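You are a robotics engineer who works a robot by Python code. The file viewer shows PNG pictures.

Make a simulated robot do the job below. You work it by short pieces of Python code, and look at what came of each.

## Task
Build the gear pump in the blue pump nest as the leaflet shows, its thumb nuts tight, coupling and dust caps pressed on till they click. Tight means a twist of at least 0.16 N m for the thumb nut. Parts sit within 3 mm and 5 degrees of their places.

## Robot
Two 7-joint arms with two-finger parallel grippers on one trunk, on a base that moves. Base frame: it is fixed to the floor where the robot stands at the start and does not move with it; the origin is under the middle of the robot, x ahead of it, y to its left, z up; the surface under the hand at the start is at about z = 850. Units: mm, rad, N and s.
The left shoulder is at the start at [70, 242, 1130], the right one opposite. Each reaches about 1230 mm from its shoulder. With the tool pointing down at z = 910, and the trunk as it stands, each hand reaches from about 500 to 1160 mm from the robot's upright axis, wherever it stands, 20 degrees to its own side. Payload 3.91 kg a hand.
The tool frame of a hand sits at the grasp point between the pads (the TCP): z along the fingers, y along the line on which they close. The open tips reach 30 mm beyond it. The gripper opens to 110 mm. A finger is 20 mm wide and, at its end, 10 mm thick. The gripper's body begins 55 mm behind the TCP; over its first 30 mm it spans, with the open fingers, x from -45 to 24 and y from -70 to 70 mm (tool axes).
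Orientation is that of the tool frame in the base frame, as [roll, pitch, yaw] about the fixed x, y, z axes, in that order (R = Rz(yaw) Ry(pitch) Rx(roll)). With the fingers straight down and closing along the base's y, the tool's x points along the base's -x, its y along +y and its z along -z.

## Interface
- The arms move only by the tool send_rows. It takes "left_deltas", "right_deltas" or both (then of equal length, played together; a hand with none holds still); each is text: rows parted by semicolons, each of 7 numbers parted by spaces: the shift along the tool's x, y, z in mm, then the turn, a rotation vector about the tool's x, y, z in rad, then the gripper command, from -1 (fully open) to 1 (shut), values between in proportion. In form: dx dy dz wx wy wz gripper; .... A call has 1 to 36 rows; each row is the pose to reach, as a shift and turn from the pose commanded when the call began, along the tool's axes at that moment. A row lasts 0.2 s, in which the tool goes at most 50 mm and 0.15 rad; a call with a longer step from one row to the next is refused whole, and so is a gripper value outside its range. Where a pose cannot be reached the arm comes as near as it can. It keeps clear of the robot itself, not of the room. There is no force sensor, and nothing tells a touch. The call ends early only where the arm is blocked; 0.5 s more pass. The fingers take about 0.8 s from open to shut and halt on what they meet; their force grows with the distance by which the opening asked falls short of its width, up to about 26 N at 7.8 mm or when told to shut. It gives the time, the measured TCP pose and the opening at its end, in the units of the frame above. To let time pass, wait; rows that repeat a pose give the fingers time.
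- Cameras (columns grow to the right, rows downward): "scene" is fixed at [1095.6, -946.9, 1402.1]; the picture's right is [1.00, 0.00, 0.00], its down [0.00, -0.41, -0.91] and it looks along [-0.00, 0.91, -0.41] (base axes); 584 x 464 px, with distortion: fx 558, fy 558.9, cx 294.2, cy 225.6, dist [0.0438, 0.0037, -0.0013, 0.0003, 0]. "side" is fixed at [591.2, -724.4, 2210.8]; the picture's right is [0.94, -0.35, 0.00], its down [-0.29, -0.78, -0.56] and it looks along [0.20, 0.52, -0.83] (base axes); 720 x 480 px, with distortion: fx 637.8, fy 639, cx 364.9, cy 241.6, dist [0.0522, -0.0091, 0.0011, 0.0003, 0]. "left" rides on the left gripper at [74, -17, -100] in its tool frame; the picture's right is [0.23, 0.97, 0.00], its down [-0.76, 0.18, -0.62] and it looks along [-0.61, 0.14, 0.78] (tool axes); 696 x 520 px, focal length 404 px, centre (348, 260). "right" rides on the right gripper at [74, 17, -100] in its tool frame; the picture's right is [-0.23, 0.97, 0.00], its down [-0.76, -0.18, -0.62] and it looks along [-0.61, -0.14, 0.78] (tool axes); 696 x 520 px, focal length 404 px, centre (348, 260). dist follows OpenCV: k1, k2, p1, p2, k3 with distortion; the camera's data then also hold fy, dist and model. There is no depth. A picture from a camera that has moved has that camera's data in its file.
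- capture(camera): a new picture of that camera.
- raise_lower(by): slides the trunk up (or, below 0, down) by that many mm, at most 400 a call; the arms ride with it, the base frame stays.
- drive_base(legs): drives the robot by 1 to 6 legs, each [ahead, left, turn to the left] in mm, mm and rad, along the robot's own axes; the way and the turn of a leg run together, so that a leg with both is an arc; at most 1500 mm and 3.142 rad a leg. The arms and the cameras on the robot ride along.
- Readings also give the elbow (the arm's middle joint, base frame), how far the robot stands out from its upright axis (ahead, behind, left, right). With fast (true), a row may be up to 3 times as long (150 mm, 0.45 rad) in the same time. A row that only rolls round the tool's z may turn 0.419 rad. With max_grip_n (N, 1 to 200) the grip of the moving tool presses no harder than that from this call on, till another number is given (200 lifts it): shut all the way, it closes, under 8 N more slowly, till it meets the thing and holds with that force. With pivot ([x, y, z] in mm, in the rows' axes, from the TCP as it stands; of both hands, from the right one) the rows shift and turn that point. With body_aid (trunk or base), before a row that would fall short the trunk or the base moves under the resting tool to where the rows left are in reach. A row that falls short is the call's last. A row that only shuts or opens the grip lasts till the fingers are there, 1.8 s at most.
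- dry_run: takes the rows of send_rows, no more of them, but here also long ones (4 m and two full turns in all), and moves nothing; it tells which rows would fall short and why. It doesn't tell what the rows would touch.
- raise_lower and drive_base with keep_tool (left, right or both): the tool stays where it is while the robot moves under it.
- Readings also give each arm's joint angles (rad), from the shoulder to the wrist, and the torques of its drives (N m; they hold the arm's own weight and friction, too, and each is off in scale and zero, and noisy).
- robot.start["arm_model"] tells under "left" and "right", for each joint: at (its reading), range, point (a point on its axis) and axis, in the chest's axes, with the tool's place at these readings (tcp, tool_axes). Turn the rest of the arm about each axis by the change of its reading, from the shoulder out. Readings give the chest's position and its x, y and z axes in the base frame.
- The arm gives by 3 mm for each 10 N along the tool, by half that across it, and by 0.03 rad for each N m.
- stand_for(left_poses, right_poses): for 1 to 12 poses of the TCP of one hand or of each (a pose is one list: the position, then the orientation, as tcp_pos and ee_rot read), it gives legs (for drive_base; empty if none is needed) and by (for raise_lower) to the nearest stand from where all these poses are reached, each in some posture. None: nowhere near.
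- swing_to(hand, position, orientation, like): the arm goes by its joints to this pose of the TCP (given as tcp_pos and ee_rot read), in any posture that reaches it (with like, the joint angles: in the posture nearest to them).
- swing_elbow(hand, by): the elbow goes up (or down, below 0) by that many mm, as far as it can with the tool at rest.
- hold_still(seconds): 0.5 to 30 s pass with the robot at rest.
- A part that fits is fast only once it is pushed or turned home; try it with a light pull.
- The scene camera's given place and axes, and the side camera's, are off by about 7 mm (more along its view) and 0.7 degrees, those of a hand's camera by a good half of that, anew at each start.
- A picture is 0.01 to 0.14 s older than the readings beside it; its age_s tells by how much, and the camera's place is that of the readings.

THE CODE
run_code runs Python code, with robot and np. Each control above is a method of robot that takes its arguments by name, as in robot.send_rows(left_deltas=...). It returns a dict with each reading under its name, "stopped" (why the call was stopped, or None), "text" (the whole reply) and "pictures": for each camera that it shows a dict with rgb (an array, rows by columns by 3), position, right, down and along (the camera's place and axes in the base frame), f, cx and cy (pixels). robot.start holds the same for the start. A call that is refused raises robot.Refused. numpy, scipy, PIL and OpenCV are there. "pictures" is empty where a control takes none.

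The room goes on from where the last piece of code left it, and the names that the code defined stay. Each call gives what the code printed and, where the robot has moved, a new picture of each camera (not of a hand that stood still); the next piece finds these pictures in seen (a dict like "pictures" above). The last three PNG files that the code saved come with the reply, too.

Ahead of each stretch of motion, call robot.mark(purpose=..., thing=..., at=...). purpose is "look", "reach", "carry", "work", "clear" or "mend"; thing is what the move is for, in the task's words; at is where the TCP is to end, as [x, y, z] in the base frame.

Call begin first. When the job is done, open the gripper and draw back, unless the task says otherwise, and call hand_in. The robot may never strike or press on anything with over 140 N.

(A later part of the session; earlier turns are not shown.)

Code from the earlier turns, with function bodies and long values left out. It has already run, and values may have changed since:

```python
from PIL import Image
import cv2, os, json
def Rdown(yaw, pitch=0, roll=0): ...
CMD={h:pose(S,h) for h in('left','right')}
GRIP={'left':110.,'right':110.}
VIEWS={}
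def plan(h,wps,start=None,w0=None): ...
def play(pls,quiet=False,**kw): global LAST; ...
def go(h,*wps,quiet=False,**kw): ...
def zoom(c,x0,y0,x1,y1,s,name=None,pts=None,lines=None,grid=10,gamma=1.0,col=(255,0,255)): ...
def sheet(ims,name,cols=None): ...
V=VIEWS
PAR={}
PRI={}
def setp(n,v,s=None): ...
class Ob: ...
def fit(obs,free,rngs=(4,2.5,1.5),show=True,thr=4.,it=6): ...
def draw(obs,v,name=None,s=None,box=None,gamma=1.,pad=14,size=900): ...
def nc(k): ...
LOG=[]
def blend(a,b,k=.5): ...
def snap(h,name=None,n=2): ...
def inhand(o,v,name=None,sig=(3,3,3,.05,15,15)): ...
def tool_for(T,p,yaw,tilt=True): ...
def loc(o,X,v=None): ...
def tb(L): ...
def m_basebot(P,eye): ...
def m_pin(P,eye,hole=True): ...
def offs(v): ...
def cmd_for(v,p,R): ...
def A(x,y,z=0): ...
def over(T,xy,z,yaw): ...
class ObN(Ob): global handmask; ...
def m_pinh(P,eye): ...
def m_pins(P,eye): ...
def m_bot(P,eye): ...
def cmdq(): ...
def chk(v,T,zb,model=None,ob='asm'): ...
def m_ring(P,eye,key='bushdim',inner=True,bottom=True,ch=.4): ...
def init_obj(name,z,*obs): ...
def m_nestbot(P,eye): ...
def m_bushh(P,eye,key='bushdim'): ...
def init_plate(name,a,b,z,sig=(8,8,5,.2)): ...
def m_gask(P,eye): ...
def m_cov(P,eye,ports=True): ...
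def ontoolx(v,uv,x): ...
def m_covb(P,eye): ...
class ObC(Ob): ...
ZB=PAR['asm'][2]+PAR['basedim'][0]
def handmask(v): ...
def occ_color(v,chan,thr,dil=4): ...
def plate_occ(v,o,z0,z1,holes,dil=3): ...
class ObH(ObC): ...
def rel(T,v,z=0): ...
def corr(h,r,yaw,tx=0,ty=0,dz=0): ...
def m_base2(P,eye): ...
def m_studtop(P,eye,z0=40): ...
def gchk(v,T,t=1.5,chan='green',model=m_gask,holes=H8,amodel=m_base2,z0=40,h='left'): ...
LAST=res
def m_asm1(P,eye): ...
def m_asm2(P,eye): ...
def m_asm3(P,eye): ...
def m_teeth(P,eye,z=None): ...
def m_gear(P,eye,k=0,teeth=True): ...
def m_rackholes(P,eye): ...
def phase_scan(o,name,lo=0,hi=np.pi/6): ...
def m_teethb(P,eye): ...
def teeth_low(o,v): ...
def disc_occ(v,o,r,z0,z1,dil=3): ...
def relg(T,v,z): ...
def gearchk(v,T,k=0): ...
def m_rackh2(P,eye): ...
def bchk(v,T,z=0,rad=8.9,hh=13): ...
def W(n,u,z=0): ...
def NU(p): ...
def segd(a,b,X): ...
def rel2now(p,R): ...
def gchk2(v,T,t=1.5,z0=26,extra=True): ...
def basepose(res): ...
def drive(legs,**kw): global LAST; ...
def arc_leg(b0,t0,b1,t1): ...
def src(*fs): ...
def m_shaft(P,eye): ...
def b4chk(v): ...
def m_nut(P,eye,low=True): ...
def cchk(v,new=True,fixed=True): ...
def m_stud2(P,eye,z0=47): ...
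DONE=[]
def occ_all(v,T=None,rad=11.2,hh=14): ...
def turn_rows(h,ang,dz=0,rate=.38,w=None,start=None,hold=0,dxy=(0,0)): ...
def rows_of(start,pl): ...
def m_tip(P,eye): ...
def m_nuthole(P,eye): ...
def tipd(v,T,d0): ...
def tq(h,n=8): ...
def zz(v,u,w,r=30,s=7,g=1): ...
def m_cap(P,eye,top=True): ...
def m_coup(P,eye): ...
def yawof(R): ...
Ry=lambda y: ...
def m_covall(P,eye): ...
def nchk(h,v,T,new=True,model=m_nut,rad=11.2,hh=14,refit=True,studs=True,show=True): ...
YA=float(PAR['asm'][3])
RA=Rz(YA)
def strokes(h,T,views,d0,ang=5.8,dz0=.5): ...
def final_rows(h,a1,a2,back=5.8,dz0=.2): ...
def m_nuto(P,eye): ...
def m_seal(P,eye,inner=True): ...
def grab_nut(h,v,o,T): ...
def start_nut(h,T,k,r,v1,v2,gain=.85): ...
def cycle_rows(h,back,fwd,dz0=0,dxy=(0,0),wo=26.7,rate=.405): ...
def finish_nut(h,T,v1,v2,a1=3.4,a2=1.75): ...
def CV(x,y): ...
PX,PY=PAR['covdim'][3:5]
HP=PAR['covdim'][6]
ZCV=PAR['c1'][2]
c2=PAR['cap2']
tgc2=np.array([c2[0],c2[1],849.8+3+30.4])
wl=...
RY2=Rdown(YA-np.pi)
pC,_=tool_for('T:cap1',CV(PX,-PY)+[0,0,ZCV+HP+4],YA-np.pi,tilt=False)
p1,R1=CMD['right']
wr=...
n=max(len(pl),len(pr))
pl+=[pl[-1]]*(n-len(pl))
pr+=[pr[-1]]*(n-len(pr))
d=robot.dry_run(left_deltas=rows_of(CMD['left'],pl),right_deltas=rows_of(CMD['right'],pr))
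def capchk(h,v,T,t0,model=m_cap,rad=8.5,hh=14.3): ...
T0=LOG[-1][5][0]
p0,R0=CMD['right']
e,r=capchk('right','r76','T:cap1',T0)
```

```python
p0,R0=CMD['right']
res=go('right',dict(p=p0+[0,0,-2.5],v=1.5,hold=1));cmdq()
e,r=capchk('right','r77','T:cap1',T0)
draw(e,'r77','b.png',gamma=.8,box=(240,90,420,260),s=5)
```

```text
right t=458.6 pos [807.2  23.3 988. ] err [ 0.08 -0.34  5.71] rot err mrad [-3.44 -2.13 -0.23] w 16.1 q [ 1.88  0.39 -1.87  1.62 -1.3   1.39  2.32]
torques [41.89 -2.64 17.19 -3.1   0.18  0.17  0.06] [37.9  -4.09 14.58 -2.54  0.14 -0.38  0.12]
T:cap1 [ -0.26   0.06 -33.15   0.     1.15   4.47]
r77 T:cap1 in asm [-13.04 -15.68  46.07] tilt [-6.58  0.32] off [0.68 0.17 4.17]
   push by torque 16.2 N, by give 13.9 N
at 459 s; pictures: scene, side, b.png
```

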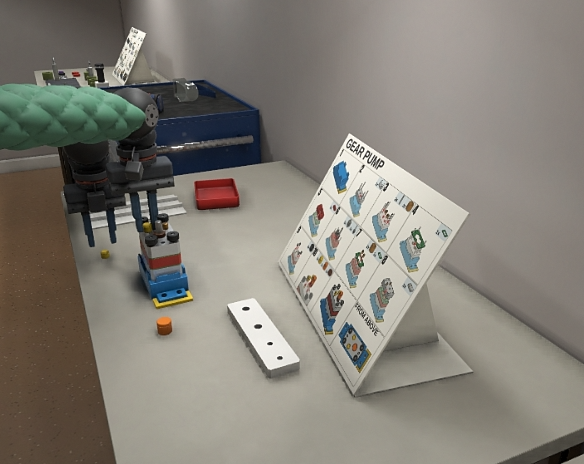

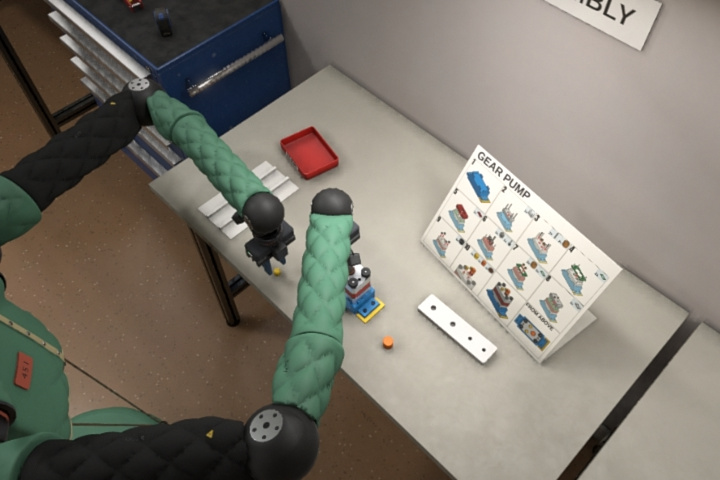

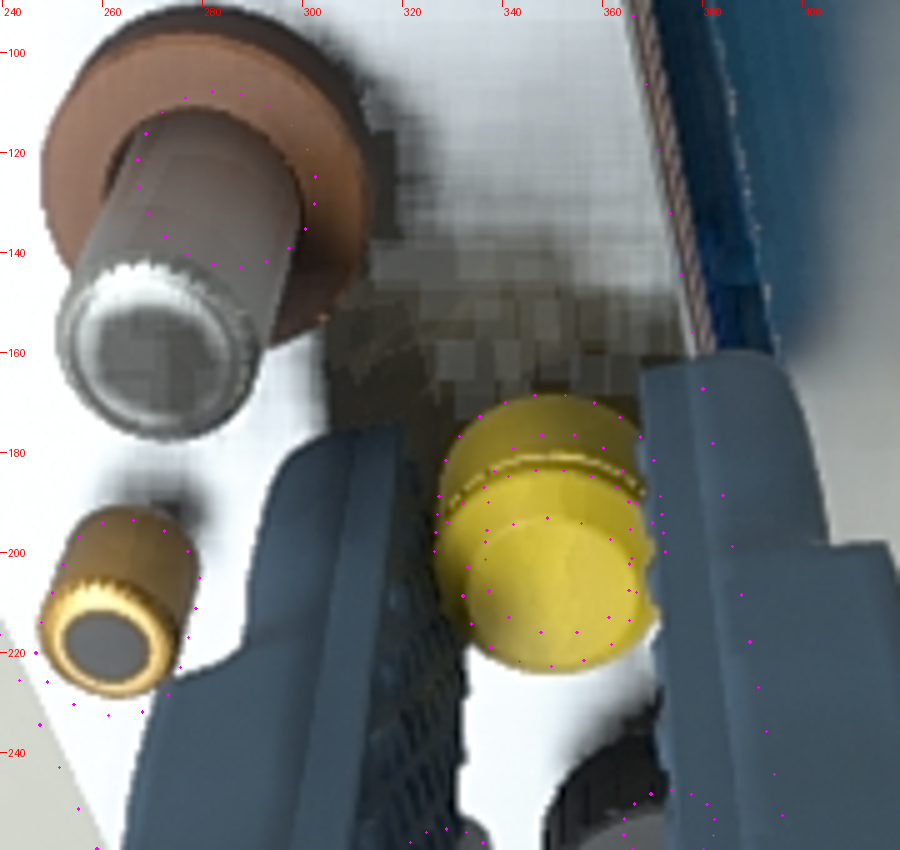

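```python
p0,R0=CMD['right']
res=go('right',dict(p=[p0[0],p0[1],988.3+1.6],v=2.5,hold=2));cmdq()
snap('right','r78',3);print('pull by torque %.1f N'%((LOG[-1][5][0]-T0)/.75))
def shift(v0,v1,box):
    a,b=[cv2.cvtColor(V[v]['rgb'][box[1]:box[3],box[0]:box[2]],cv2.COLOR_RGB2GRAY).astype(np.float32) for v in(v0,v1)]
    M=np.eye(2,3,dtype=np.float32);cv2.findTransformECC(a,b,M,cv2.MOTION_TRANSLATION,(3,100,1e-5),None,3);return M[:,2]
for v in('r75','r76','r77','r78'): print(v,shift('r76',v,(240,180,285,235)),shift('r76',v,(330,160,368,228)))
sheet([zoom(V[v],240,90,420,260,4) for v in('r76','r78')],'b.png')
```

```text
right t=460.1 pos [807.1  23.3 988. ] err [-0.02 -0.34 -1.9 ] rot err mrad [-4.07 -5.68  2.78] w 16.1 q [ 1.89  0.4  -1.87  1.63 -1.3   1.39  2.33]
torques [37.9  -4.09 14.58 -2.54  0.14 -0.38  0.12] [50.58 -2.41 23.11 -2.26  0.82  0.09  0.13]
pull by torque 0.7 N
r75 [ 0.98 -2.12] [0.01 0.08]
r76 [-0. -0.] [-0.  0.]
r77 [0.11 0.17] [0.04 0.31]
r78 [0.04 0.29] [0.05 0.43]
at 460 s; pictures: scene, side, b.png
```

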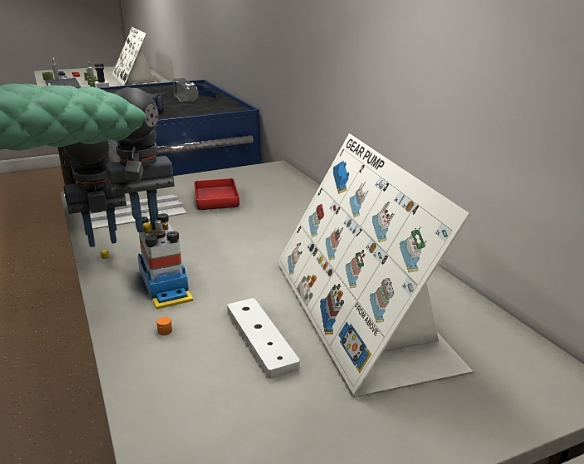

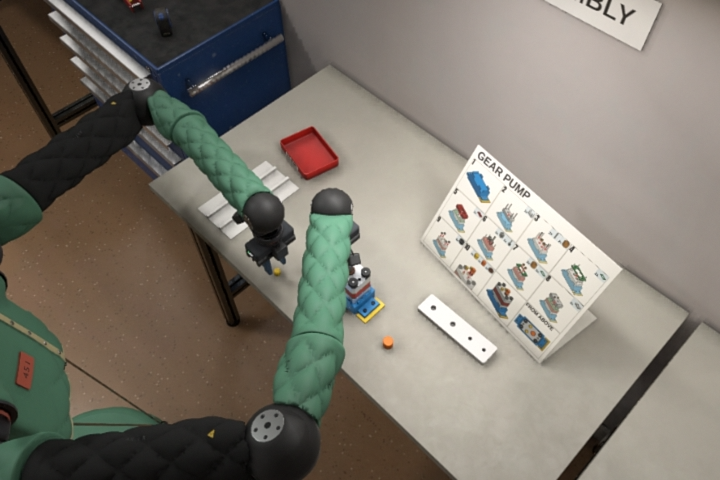

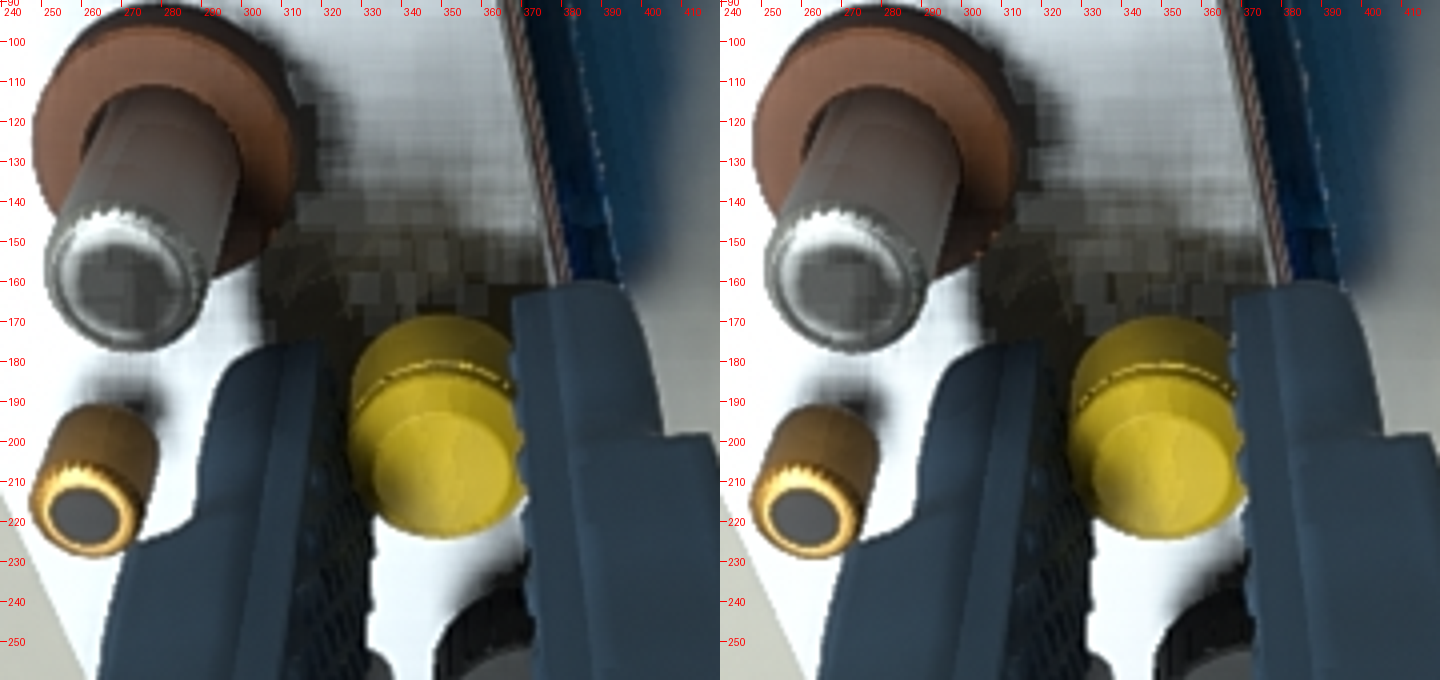

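```python
p0,R0=CMD['right']
res=go('right',dict(p=p0+[0,0,1.1],n=1,hold=1));cmdq()
snap('right','r79',3);print('pull by torque %.1f N'%((LOG[-1][5][0]-T0)/.75))
for v in('r79',): print(v,shift('r76',v,(240,180,285,235)),shift('r76',v,(330,160,368,228)))
```

```text
right t=460.6 pos [807.2  23.3 988. ] err [ 0.08 -0.34 -3.  ] rot err mrad [-4.87 -3.85  2.78] w 16.1 q [ 1.89  0.4  -1.87  1.63 -1.3   1.39  2.33]
torques [50.58 -2.41 23.11 -2.26  0.82  0.09  0.13] [52.   -1.98 23.97 -2.72  0.97  0.28  0.14]
pull by torque 2.6 N
r79 [0.05 0.26] [0.02 0.44]
at 461 s; pictures: scene, side
```

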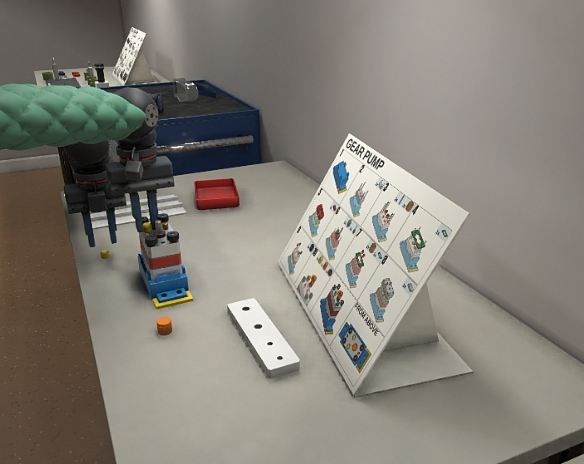

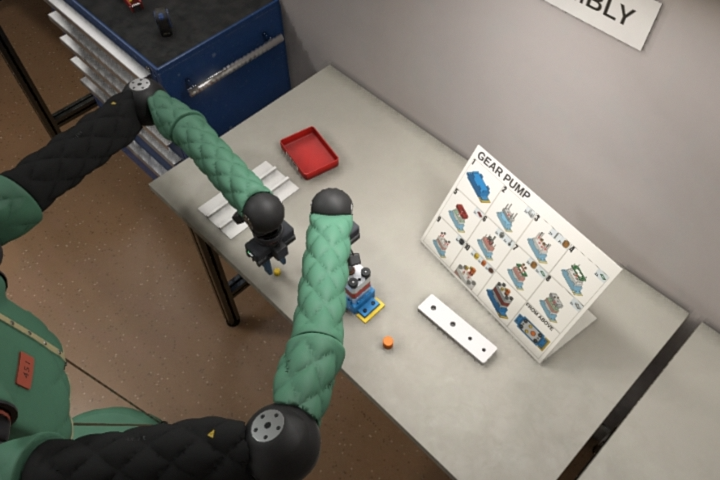

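```python
DONE.append((-13.3,-16.2,8.5,48,62.6))
cp_=PAR['coup'];tgk=np.array([cp_[0],cp_[1],849.8+4+30.4])
p1,R1=CMD['right']
wr=[dict(p=p1+[0,0,14],v=12),dict(p=p1+[0,-3,34],v=20),dict(p=p1+[18,-85,32],v=36),dict(p=tgk+[-3,10,90],w=40,v=34),dict(p=tgk+[0,0,32],R=RY2,v=20,hold=2)]
pr=[(p1+[0,0,-2],R1,0.),(p1+[0,0,-2],R1,22.5)]+plan('right',wr,start=(p1+[0,0,-2],R1),w0=22.5)
wl=cmd_for('l74',tgc2,CMD['left'][1]);wl.update(v=8,hold=1,R=CMD['left'][1]);pl=plan('left',[wl])
pl=[(CMD['left'][0],CMD['left'][1],GRIP['left'])]*(len(pr)-len(pl))+pl
d=robot.dry_run(left_deltas=rows_of(CMD['left'],pl),right_deltas=rows_of(CMD['right'],pr));print(d['text'])
print([round(float(np.linalg.norm(loc('asm',a[0])[:2]-[15,0.5]))) for a in pr],[round(float(a[0][2]-30.4-ZB)) for a in pr])
if 'short' not in d['text']:
    robot.mark(purpose="reach",thing="coupling",at=[float(x) for x in tgk])
    res=play({'left':pl,'right':pr})
    snap('left','l75',3);snap('right','r80',3)
    e=[Ob('r80','coup',m_coup)];fit(e,['v_r80'],rngs=(8,4,2,1.5));print(offs('r80')[0]);draw(e,'r80','a.png',size=450)
    e=[Ob('l75','cap2',m_cap)];fit(e,['v_l75'],rngs=(5,2,1.5));inhand('cap2','l75',name='T:cap2');print(PAR['T:cap2'])
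```

```text
every row is in reach
[33, 33, 33, 33, 32, 23, 42, 71, 96, 122, 149, 154, 157, 160, 161, 161, 161] [51, 51, 55, 65, 82, 87, 86, 82, 67, 52, 37, 19, 1, -16, -22, -22, -22]
left t=465.1 pos [682.4 121.9 882.8] err [ 0.13 -0.22  0.29] rot err mrad [-4.06  4.33  3.17] w 32.1 q [ 1.41  0.75 -1.46  2.03  1.46 -1.62  0.11]
right t=465.1 pos [ 867.3 -154.4  915.4] err [ 0.21 -0.89 -0.8 ] rot err mrad [-1.15  0.15  0.77] w 40.0 q [ 1.8   0.61 -1.93  1.58 -1.39  1.35  2.08]
v_r80 [0.309, 0.285, -0.231, 0.517, -0.072, -0.001] +- [0.1, 0.2, 0.4, 1.47, 1.47, 1.5]
r80/coup n46 0.18
[ 0.42 -0.16 -0.63]
v_l75 [-0.72, -0.925, -0.071, -0.261, -0.027, 0.003] +- [0.16, 0.2, 0.45, 1.49, 1.49, 1.5]
l75/cap2 n43 0.27
[ -0.76   0.56 -32.78   1.16   2.87   1.25]
at 465 s; pictures: scene, right, left, side, a.png
```

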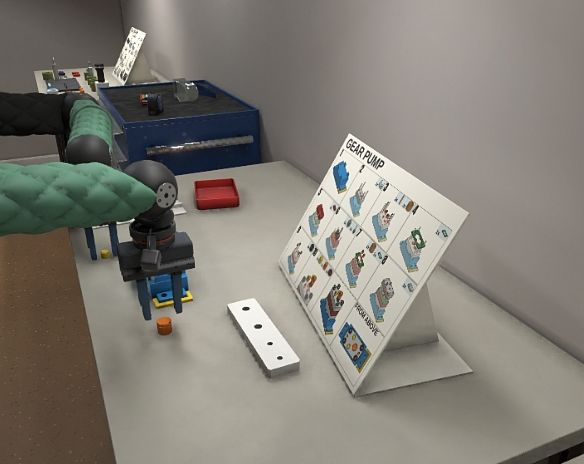

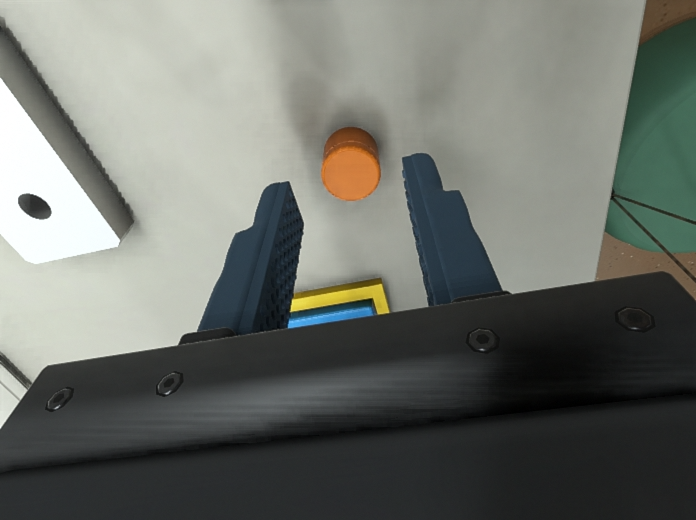

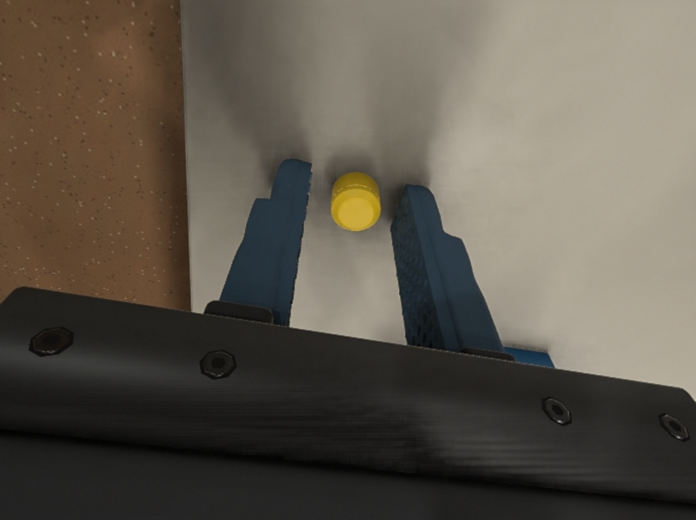

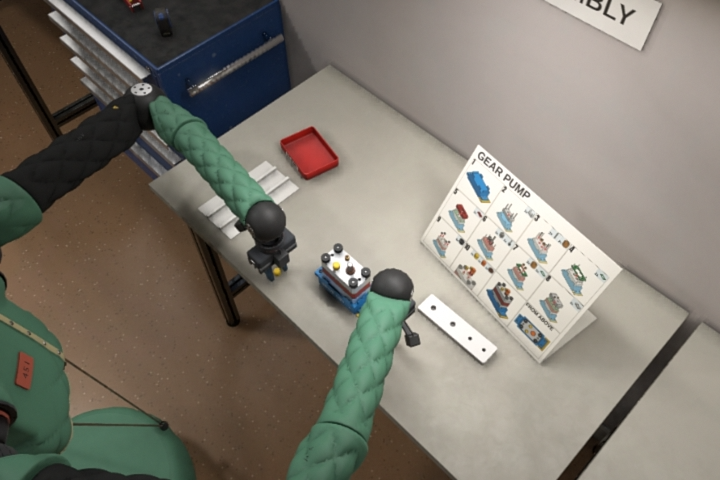

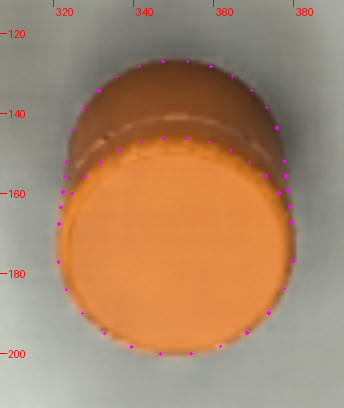

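```python
robot.mark(purpose="reach",thing="dust cap",at=[float(x) for x in tgc2])
res=go('left',dict(w=0,hold=1))
snap('left','l76',3)
setp('T:cap2',[-.5,0,-32.9,0,0,-2],[1.5,1,.4,1e-4,5,5]);fit([Ob('l76','T:cap2',m_cap)],['T:cap2'],rngs=(4,3,1.5));setp('T:cap2',PAR['T:cap2'].copy(),[.3,.3,.3,1e-4,10,10])
pC,RC2=tool_for('T:cap2',CV(PX,PY)+[0,0,ZCV+HP+4],YA,tilt=False)
p0,R0=CMD['left']
wl=[dict(p=p0+[0,0,14],v=12),dict(p=p0+[14,-4,95],v=30),dict(p=pC+RA@[-70,-42,18],R=RC2,v=32),dict(p=pC+RA@[-7,-4,13],v=26),dict(p=pC,v=10,hold=3)]
pl=plan('left',wl)
wr=cmd_for('r80',tgk,CMD['right'][1]);wr.update(v=8,hold=1,R=CMD['right'][1]);pr=plan('right',[wr]);pr+=[pr[-1]]*(len(pl)-len(pr))
d=robot.dry_run(left_deltas=rows_of(CMD['left'],pl),right_deltas=rows_of(CMD['right'],pr));print(d['text'])
if 'short' not in d['text'] and 14<LAST['left_grip_width']<18:
    robot.mark(purpose="carry",thing="dust cap",at=[float(pC[0]),float(pC[1]),float(ZCV+35)])
    res=play({'right':pr,'left':pl});cmdq()
    e,r=nchk('left','l77','T:cap2',model=m_cap,rad=8.5,hh=14.3,studs=False);draw(e,'l77','b.png',gamma=.8)
    print('port in asm',loc('asm',CV(PX,PY)))
    snap('right','r81',3);e=[Ob('r81','coup',m_coup)];fit(e,['v_r81'],rngs=(5,2,1.5));inhand('coup','r81',name='T:coup');print(PAR['T:coup'])
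```

```text
left t=466.1 pos [682.4 122.2 883.3] err [0.13 0.08 0.79] rot err mrad [-4.06  4.33  3.17] w 15.6 q [ 1.41  0.75 -1.46  2.03  1.46 -1.62  0.11]
T:cap2 [-0.532, 0.381, -32.813, -0.0, -0.105, -0.834] +- [0.23, 0.24, 0.39, 0.0, 4.96, 4.89]
l76/T:cap2 n18 0.55
every row is in reach
right t=470.0 pos [ 866.9 -153.3  884.2] err [ 0.23  0.04 -0.63] rot err mrad [-1.15  0.15  0.77] w 40.0 q [ 1.79  0.6  -1.96  1.58 -1.4   1.3   2.09]
left t=470.0 pos [ 837.3   35.6 1000.7] err [-0.99 -0.67 -0.86] rot err mrad [-1.6  -1.34  3.18] w 15.6 q [ 1.56  0.47 -1.41  1.58  1.56 -1.72 -0.06]
torques [50.51 -3.15 22.02 -2.89  0.19  0.54  0.1 ] [53.92  0.59 20.84  0.22  0.18 -0.14  0.03]
T:cap2 [ -0.66   0.25 -32.86  -0.     0.39   0.04]
v_l77 [0.15, -0.712, 0.071, -0.47, -0.238, -0.622] +- [0.09, 0.09, 0.28, 1.4, 1.47, 1.14]
l77/c1 n64 0.20
l77 T:cap2 in asm [-12.48  16.81  61.1 ] tilt [-1.49 -0.72] off [-0.35 -1.05 -0.36]
port in asm [ -13.23   17.66 -883.76]
v_r81 [0.587, 0.216, -0.011, 0.018, -0.106, 0.001] +- [0.08, 0.19, 0.32, 1.48, 1.48, 1.5]
r81/coup n46 0.11
[ -0.24   0.41 -34.7   -1.98  -0.19  -0.53]
at 470 s; pictures: scene, right, left, side, b.png
```

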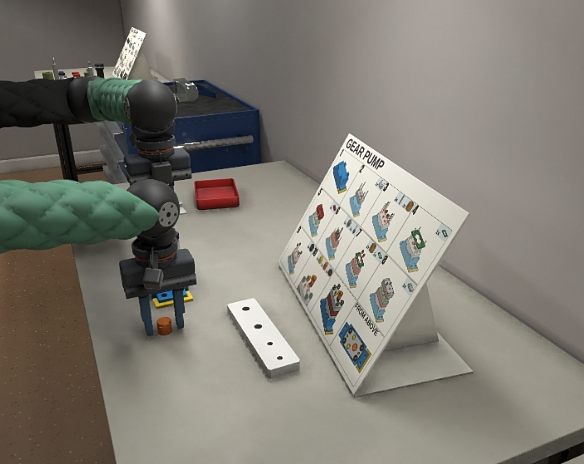

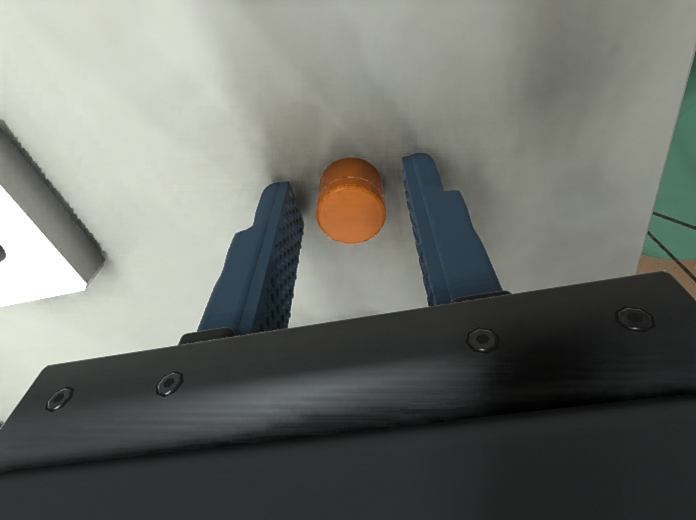

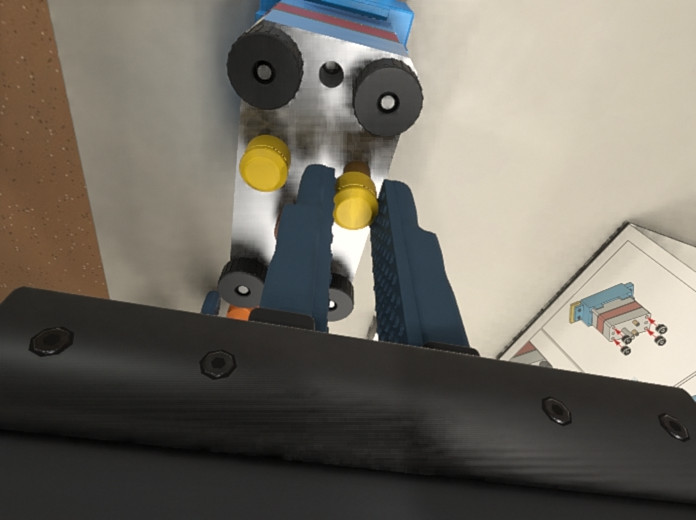

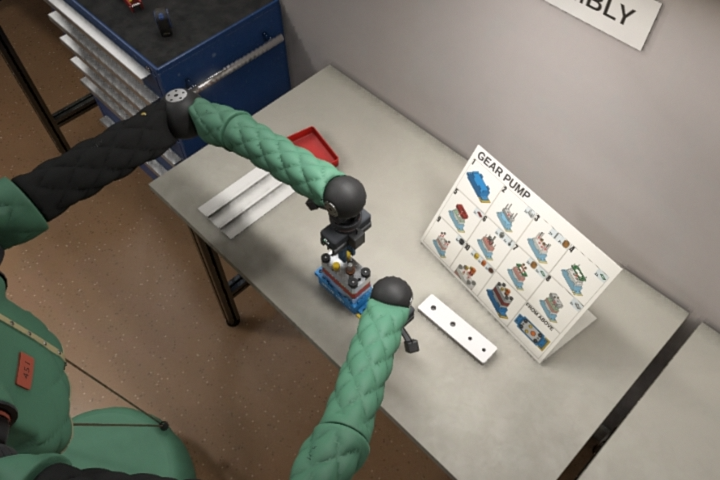

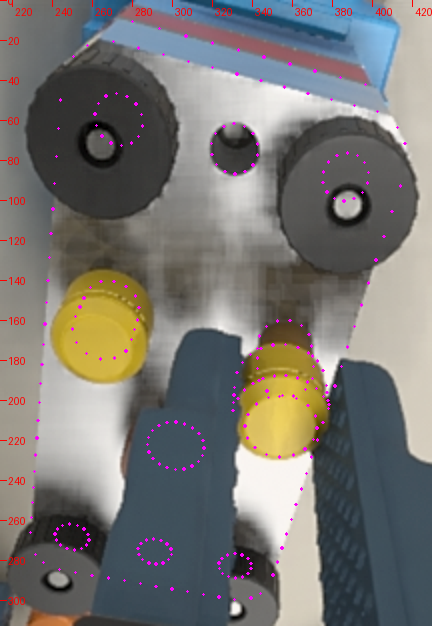

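```python
p0,R0=CMD['left'];T0=LOG[-1][5][0] if LOG[-1][0]=='left' else None;print(T0)
pa=p0+RA@[-.65,.8,-1]
res=go('left',dict(p=pa,n=1.5),dict(p=pa+[0,0,53.7-r[2]+1],v=2.2,hold=1));cmdq()
e,r=capchk('left','l78','T:cap2',T0)
if r[2]<55 and LOG[-1][5][0]>T0-2.5:
    p0,R0=CMD['left'];d=np.array([-13.23-r[0],17.66-r[1],0])*.5
    robot.mark(purpose="work",thing="dust cap",at=[float(p0[0]),float(p0[1]),float(ZCV+35.1)])
    res=go('left',dict(p=p0+RA@d+[0,0,42.4-r[2]],v=2,hold=2));cmdq()
    snap('left','l79',3);VIEWS['l79']['tool']=blend(VIEWS['l79']['cmd'],VIEWS['l79']['read'],1.)
    e,r=nchk('left','l79','T:cap2',new=False,model=m_cap,rad=8.5,hh=14.3,studs=False)
    print('push by torque %.1f N'%((T0-LOG[-1][5][0])/.75))
    draw(e,'l79','b.png',gamma=.8,box=(210,30,440,260),s=4)
```

```text
53.92
left t=471.5 pos [838.   36.8 993.2] err [-0.77 -0.39 -0.97] rot err mrad [-1.6  -1.34  3.18] w 15.6 q [ 1.55  0.48 -1.41  1.59  1.55 -1.71 -0.06]
torques [53.92  0.59 20.84  0.22  0.18 -0.14  0.03] [53.4   1.   19.98  0.13  0.2  -0.46  0.01]
T:cap2 [ -0.68   0.19 -32.82  -0.    -0.24   0.96]
l78 T:cap2 in asm [-13.93  17.91  54.08] tilt [-0.62 -0.08] off [-0.32 -0.19 -0.02]
   push by torque 0.7 N, by give -0.1 N
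left t=473.6 pos [839.1  36.7 988.7] err [ 0.31 -0.12  6.22] rot err mrad [-2.64 -3.97  3.18] w 15.6 q [ 1.54  0.48 -1.41  1.58  1.54 -1.71 -0.06]
torques [53.4   1.   19.98  0.13  0.2  -0.46  0.01] [43.26  1.47 13.57 -0.74  0.01 -0.44  0.04]
T:cap2 [ -0.71   0.23 -32.77  -0.     0.71   2.98]
v_l79 [-0.526, -0.092, 0.166, -0.275, -0.034, -1.366] +- [0.08, 0.09, 0.29, 1.4, 1.47, 1.17]
l79/c1 n53 0.23
l79 T:cap2 in asm [-13.46  17.98  48.85] tilt [-1.28 -3.23] off [-0.22 -0.21  6.38]
push by torque 14.2 N
at 474 s; pictures: scene, left, side, b.png
```

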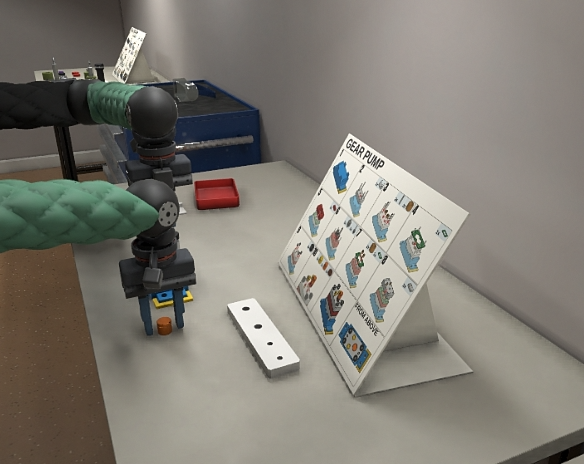

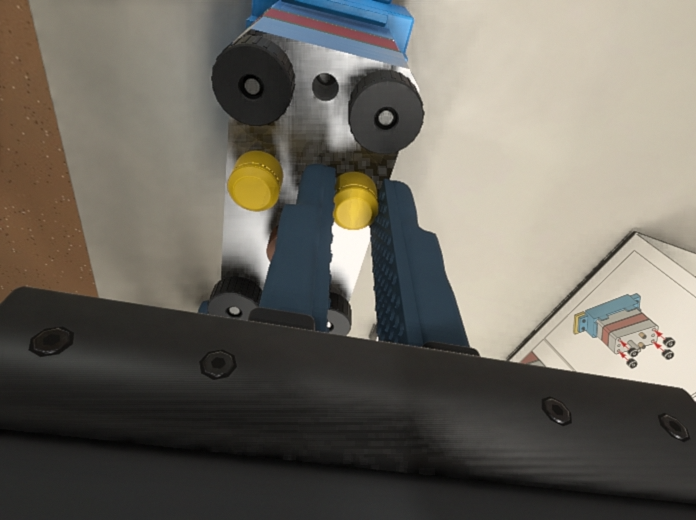

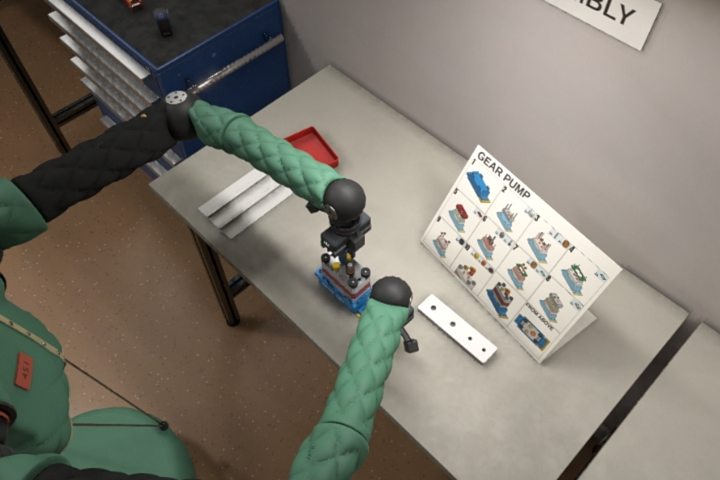

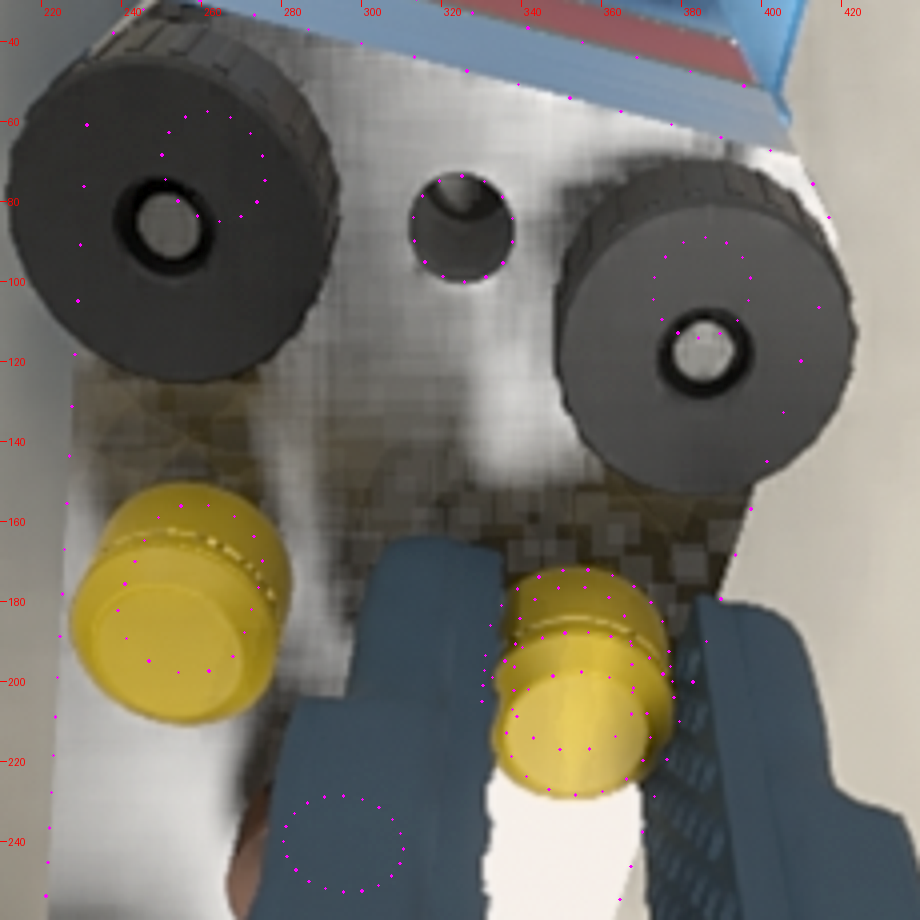

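```python
V['l79'].pop('occ',None)
for n_,s in(('cA',-1),('cB',1)):
    setp(n_,[*CV(PX,s*PY)[:2],ZB+48.5,0],[.15,.15,2,1e-6])
e=[Ob('l79','cA',m_cap),Ob('l79','cB',m_cap)];fit(e,['cA','cB'],rngs=(3,2,1.5));print(PAR['cA'][2]-ZB,PAR['cB'][2]-ZB)
draw(e,'l79','b.png',s=6)
```

```text
cA [807.114, 23.593, 955.549, 0.0] +- [0.07, 0.14, 0.32, 0.0]
cB [838.465, 36.973, 955.682, 0.0] +- [0.13, 0.14, 0.33, 0.0]
l79/cA n28 0.24 | l79/cB n19 0.54
48.23383387187232 48.366978761604514
at 474 s; pictures: b.png
```

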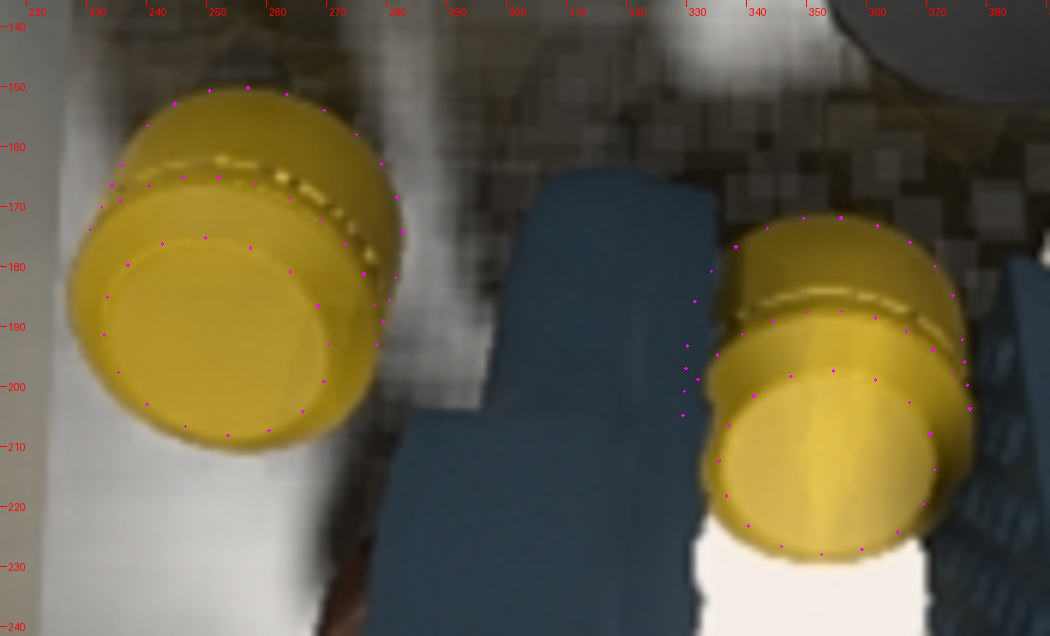

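```python
p0,R0=CMD['left']
res=go('left',dict(p=[p0[0],p0[1],988.7+2.8],v=3,hold=2));cmdq()
snap('left','l80',3);print('pull by torque %.1f N'%((LOG[-1][5][0]-T0)/.75))
print('pump',shift('l79','l80',(222,145,290,215)),'cap',shift('l79','l80',(338,165,378,232)))
```

```text
left t=475.3 pos [839.3  37.  991.1] err [ 0.51  0.18 -0.4 ] rot err mrad [-1.6  -1.34  3.18] w 15.6 q [ 1.55  0.48 -1.41  1.58  1.54 -1.72 -0.06]
torques [43.26  1.47 13.57 -0.74  0.01 -0.44  0.04] [53.93  0.39 20.44  0.24  0.13 -0.22  0.12]
pull by torque 0.0 N
pump [ 0.64 -4.83] cap [-0.05  0.14]
at 475 s; pictures: scene, left, side
```

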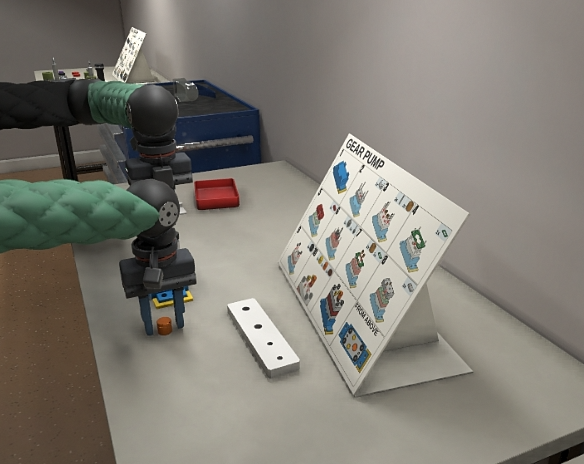

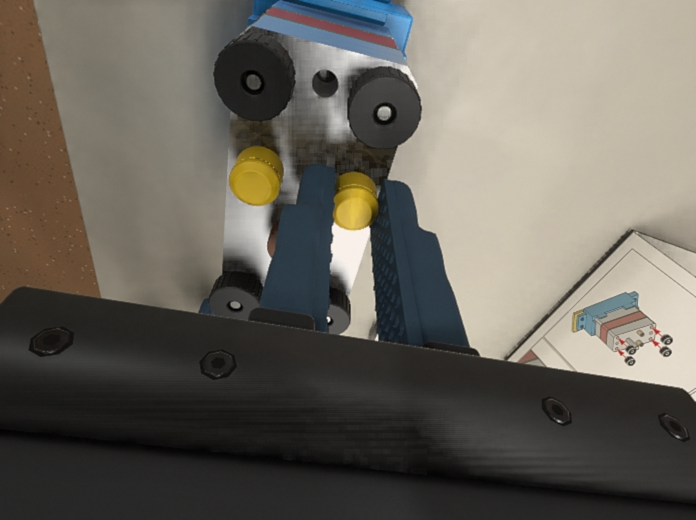

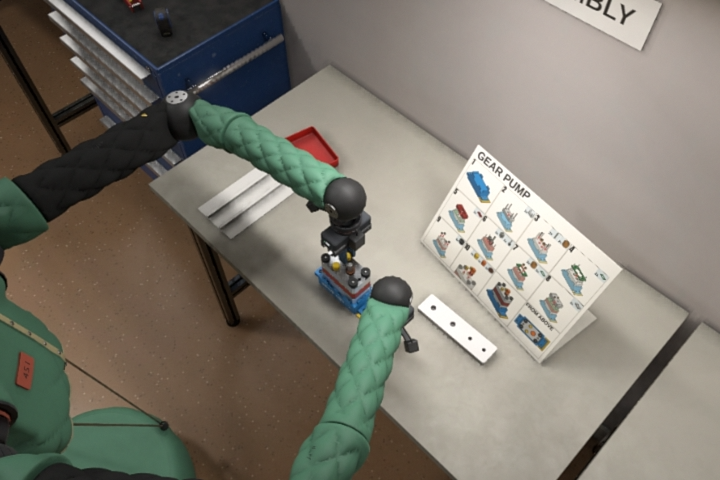

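```python
p0,R0=CMD['left']
robot.mark(purpose="mend",thing="dust cap",at=[float(p0[0]),float(p0[1]),float(ZCV+35.1)])
res=go('left',dict(p=p0+[0,0,10],v=4,hold=2));cmdq();TU=LOG[-1][5][0]
setp('T:cap2',PAR['T:cap2'].copy(),[1,1,.6,1e-4,30,30])
e,r=nchk('left','l81','T:cap2',model=m_cap,rad=8.5,hh=14.3,studs=False)
draw(e,'l81','b.png',gamma=.8,box=(300,140,410,250),s=8)
sheet([Image.open('b.png'),zoom(V['r73'],295,140,405,250,8,gamma=.8)],'b.png')
```

```text
left t=476.5 pos [ 839.1   37.  1001.1] err [ 0.31  0.18 -0.4 ] rot err mrad [-1.6  -1.34  3.18] w 15.6 q [ 1.56  0.48 -1.4   1.58  1.55 -1.73 -0.06]
torques [53.93  0.39 20.44  0.24  0.13 -0.22  0.12] [54.42  0.97 20.55  0.56  0.08 -0.13  0.07]
T:cap2 [ -0.8   -0.15 -32.72  -0.   -14.25  13.87]
v_l81 [-0.197, -0.102, 0.672, -0.342, -0.057, -1.028] +- [0.1, 0.1, 0.29, 1.41, 1.47, 1.15]
l81/c1 n59 0.20
l81 T:cap2 in asm [-13.76  17.77  62.  ] tilt [12.52 14.04] off [-0.04 -0.01  0.47]
at 477 s; pictures: scene, left, side, b.png
```

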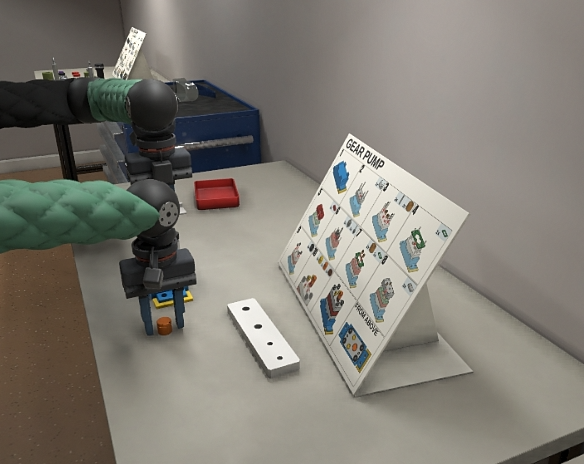

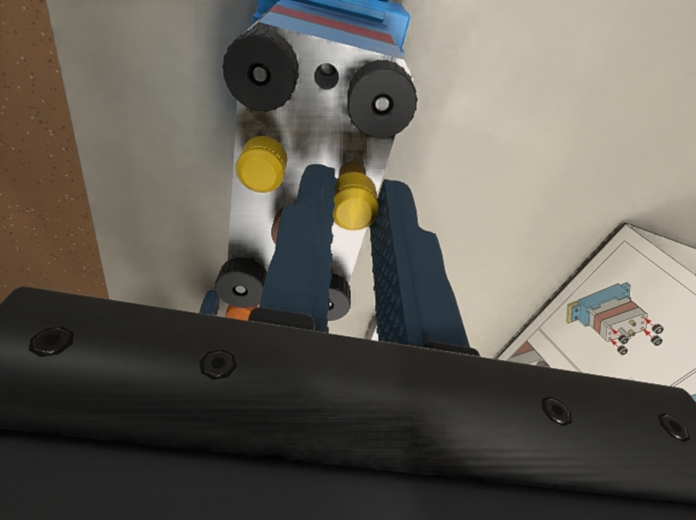

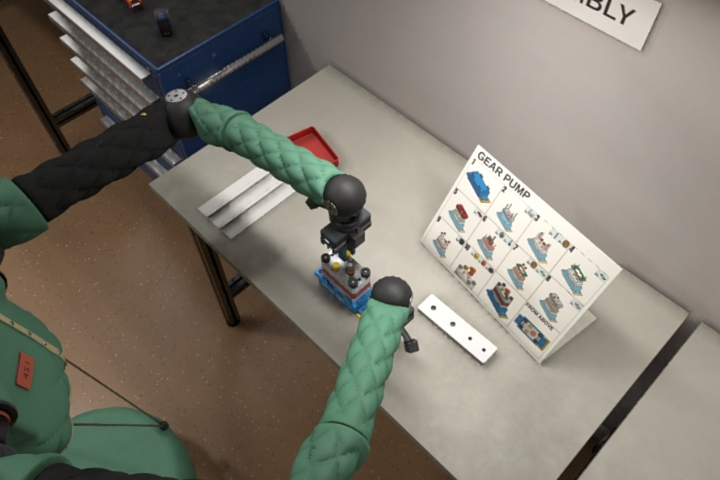

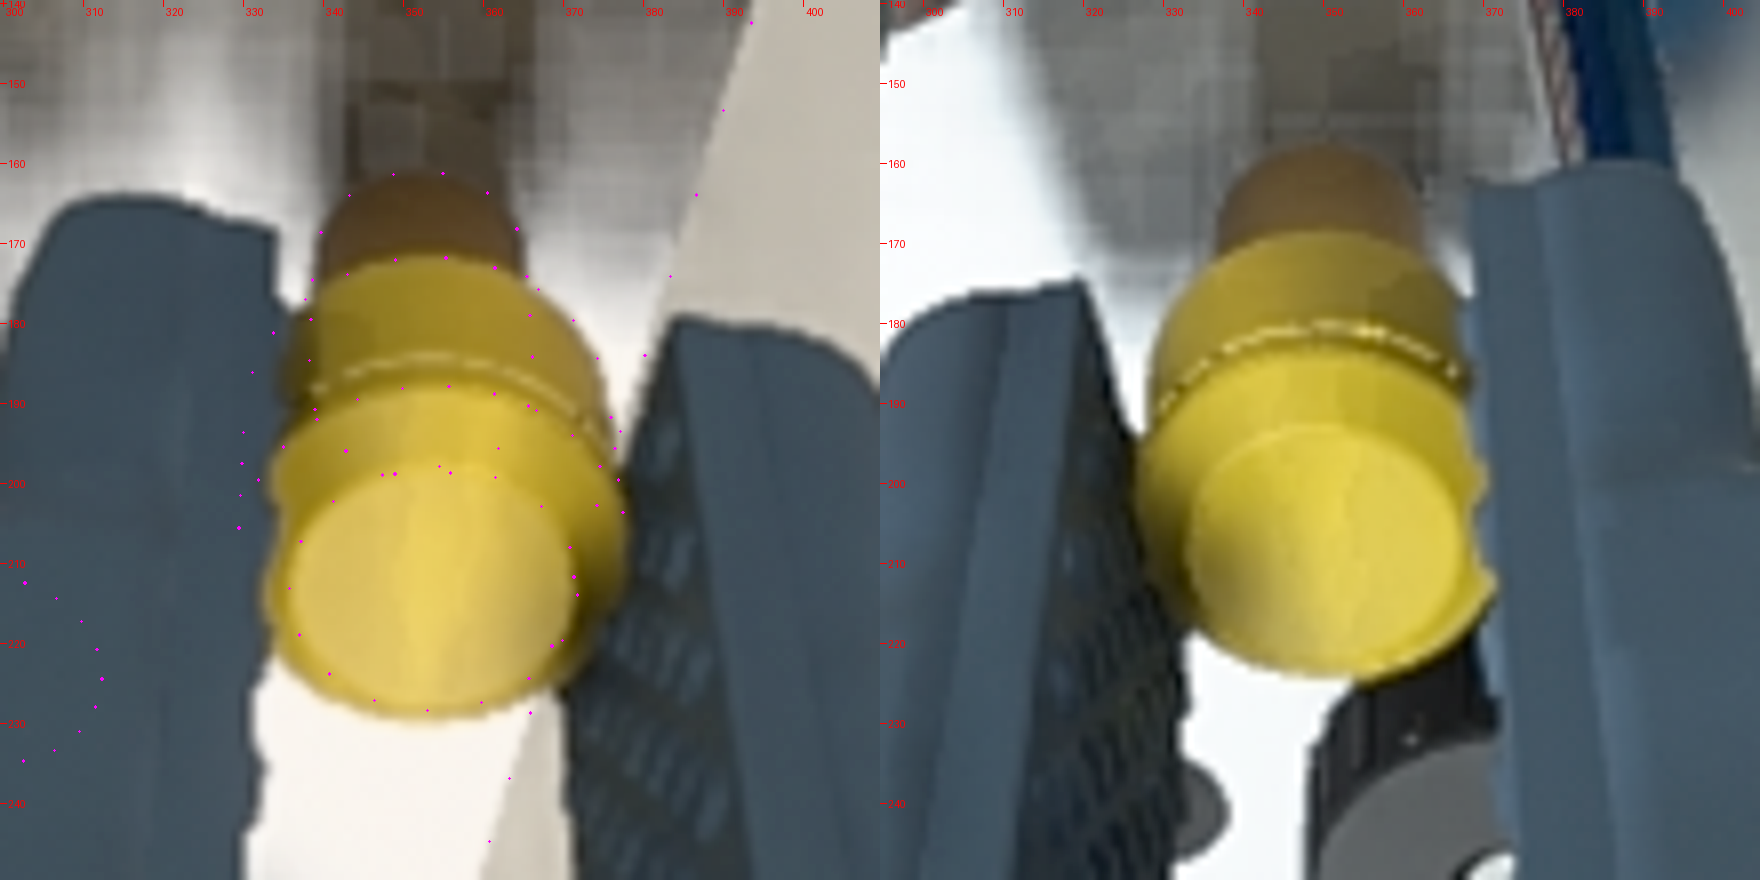

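```python
setp('T:cap2',[-.72,.08,-32.75,0,0,2],[.3,.3,.3,1e-4,8,8])
def pchk(h,v,T,t0,model=m_cap,rad=8.5,hh=14.3):
    snap(h,v,3);V[v]['tool']=blend(V[v]['cmd'],V[v]['read'],1. if abs(V[v]['read'][0][2]-V[v]['cmd'][0][2])>1.8 else .5)
    PRI[T]=(PAR[T].copy(),np.array([.25,.3,.6,1e-4,8,8]))
    e,r=nchk(h,v,T,new=False,model=model,rad=rad,hh=hh,studs=False,show=False)
    print('   push by torque %.1f N, give %.1f mm'%((t0-LOG[-1][5][0])/.75,offs(v)[0][2]),LOG[-1][5]);return e,r
p0,R0=CMD['left'];T0=53.9
pa=p0+RA@[.45,-.25,-1.5]
res=go('left',dict(p=pa,n=1.2),dict(p=pa+[0,0,-7],v=2.5,hold=1))
e,r=pchk('left','l82','T:cap2',T0)
if r[2]<55:
    p0,R0=CMD['left'];d=np.array([-13.23-r[0],17.66-r[1],0])*.6
    res=go('left',dict(p=p0+RA@d+[0,0,47.4-r[2]],v=2,hold=1));e,r=pchk('left','l83','T:cap2',T0)
    res=go('left',dict(p=CMD['left'][0]+[0,0,-3],v=1.5,hold=1));e,r=pchk('left','l84','T:cap2',T0)
    res=go('left',dict(p=CMD['left'][0]+[0,0,-3.5],v=1.5,hold=1));e,r=pchk('left','l85','T:cap2',T0)
    for v in('l79','l83','l84','l85'): print(v,'pump',shift('l85',v,(222,145,290,215)),'cap',shift('l85',v,(338,165,378,232)))
```

```text
left t=478.0 pos [838.4  36.1 992.4] err [-0.34 -0.2  -0.6 ] rot err mrad [-0.68 -0.94  3.18] w 15.6 q [ 1.55  0.47 -1.41  1.58  1.54 -1.72 -0.06]
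T:cap2 [ -0.74   0.08 -32.66  -0.    -0.95   4.85]
l82 T:cap2 in asm [-13.04  17.65  53.06] tilt [3.93 0.62] off [-0.05 -0.26 -0.03]
   push by torque 0.2 N, give -0.0 mm [53.78  0.58 20.01  0.44  0.14  0.13  0.08]
left t=479.3 pos [839.1  36.2 989.3] err [ 0.4  -0.21  1.96] rot err mrad [-1.6  -1.34  3.18] w 15.6 q [ 1.55  0.48 -1.42  1.58  1.55 -1.71 -0.06]
T:cap2 [ -0.77   0.08 -32.7   -0.    -2.01   7.02]
l83 T:cap2 in asm [-13.37  17.42  49.73] tilt [4.88 1.62] off [-0.36 -0.14  2.34]
   push by torque 3.8 N, give 2.3 mm [51.02  0.43 18.21 -0.22  0.19 -0.24  0.08]
left t=480.2 pos [839.2  36.2 989.1] err [ 0.5  -0.21  4.76] rot err mrad [-3.43 -2.14  3.18] w 15.6 q [ 1.55  0.48 -1.42  1.58  1.55 -1.71 -0.06]
T:cap2 [ -0.79   0.07 -32.71  -0.    -3.07   9.03]
l84 T:cap2 in asm [-13.3   17.47  49.46] tilt [4.95 2.69] off [-0.29 -0.15  5.08]
   push by torque 9.2 N, give 5.1 mm [47.02  0.44 15.49 -0.35  0.17 -0.2   0.04]
left t=481.3 pos [839.   37.1 987.7] err [0.3  0.69 6.86] rot err mrad [-2.64 -3.97  1.18] w 15.6 q [ 1.55  0.48 -1.42  1.58  1.55 -1.71 -0.06]
T:cap2 [ -0.84   0.08 -32.77  -0.    -3.47  11.48]
l85 T:cap2 in asm [-13.57  17.74  48.5 ] tilt [7.18 1.04] off [-0.2   0.14  7.68]
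   push by torque 16.7 N, give 7.7 mm [41.38  0.97 12.69 -0.4   0.02 -0.01  0.04]
l79 pump [-0.1  -0.22] cap [-0.04 -0.08]
l83 pump [ 1.5  -1.66] cap [-0.04  0.15]
l84 pump [ 1.16 -1.63] cap [-0.04  0.12]
l85 pump [-0. -0.] cap [0. 0.]
at 481 s; pictures: scene, left, side
```

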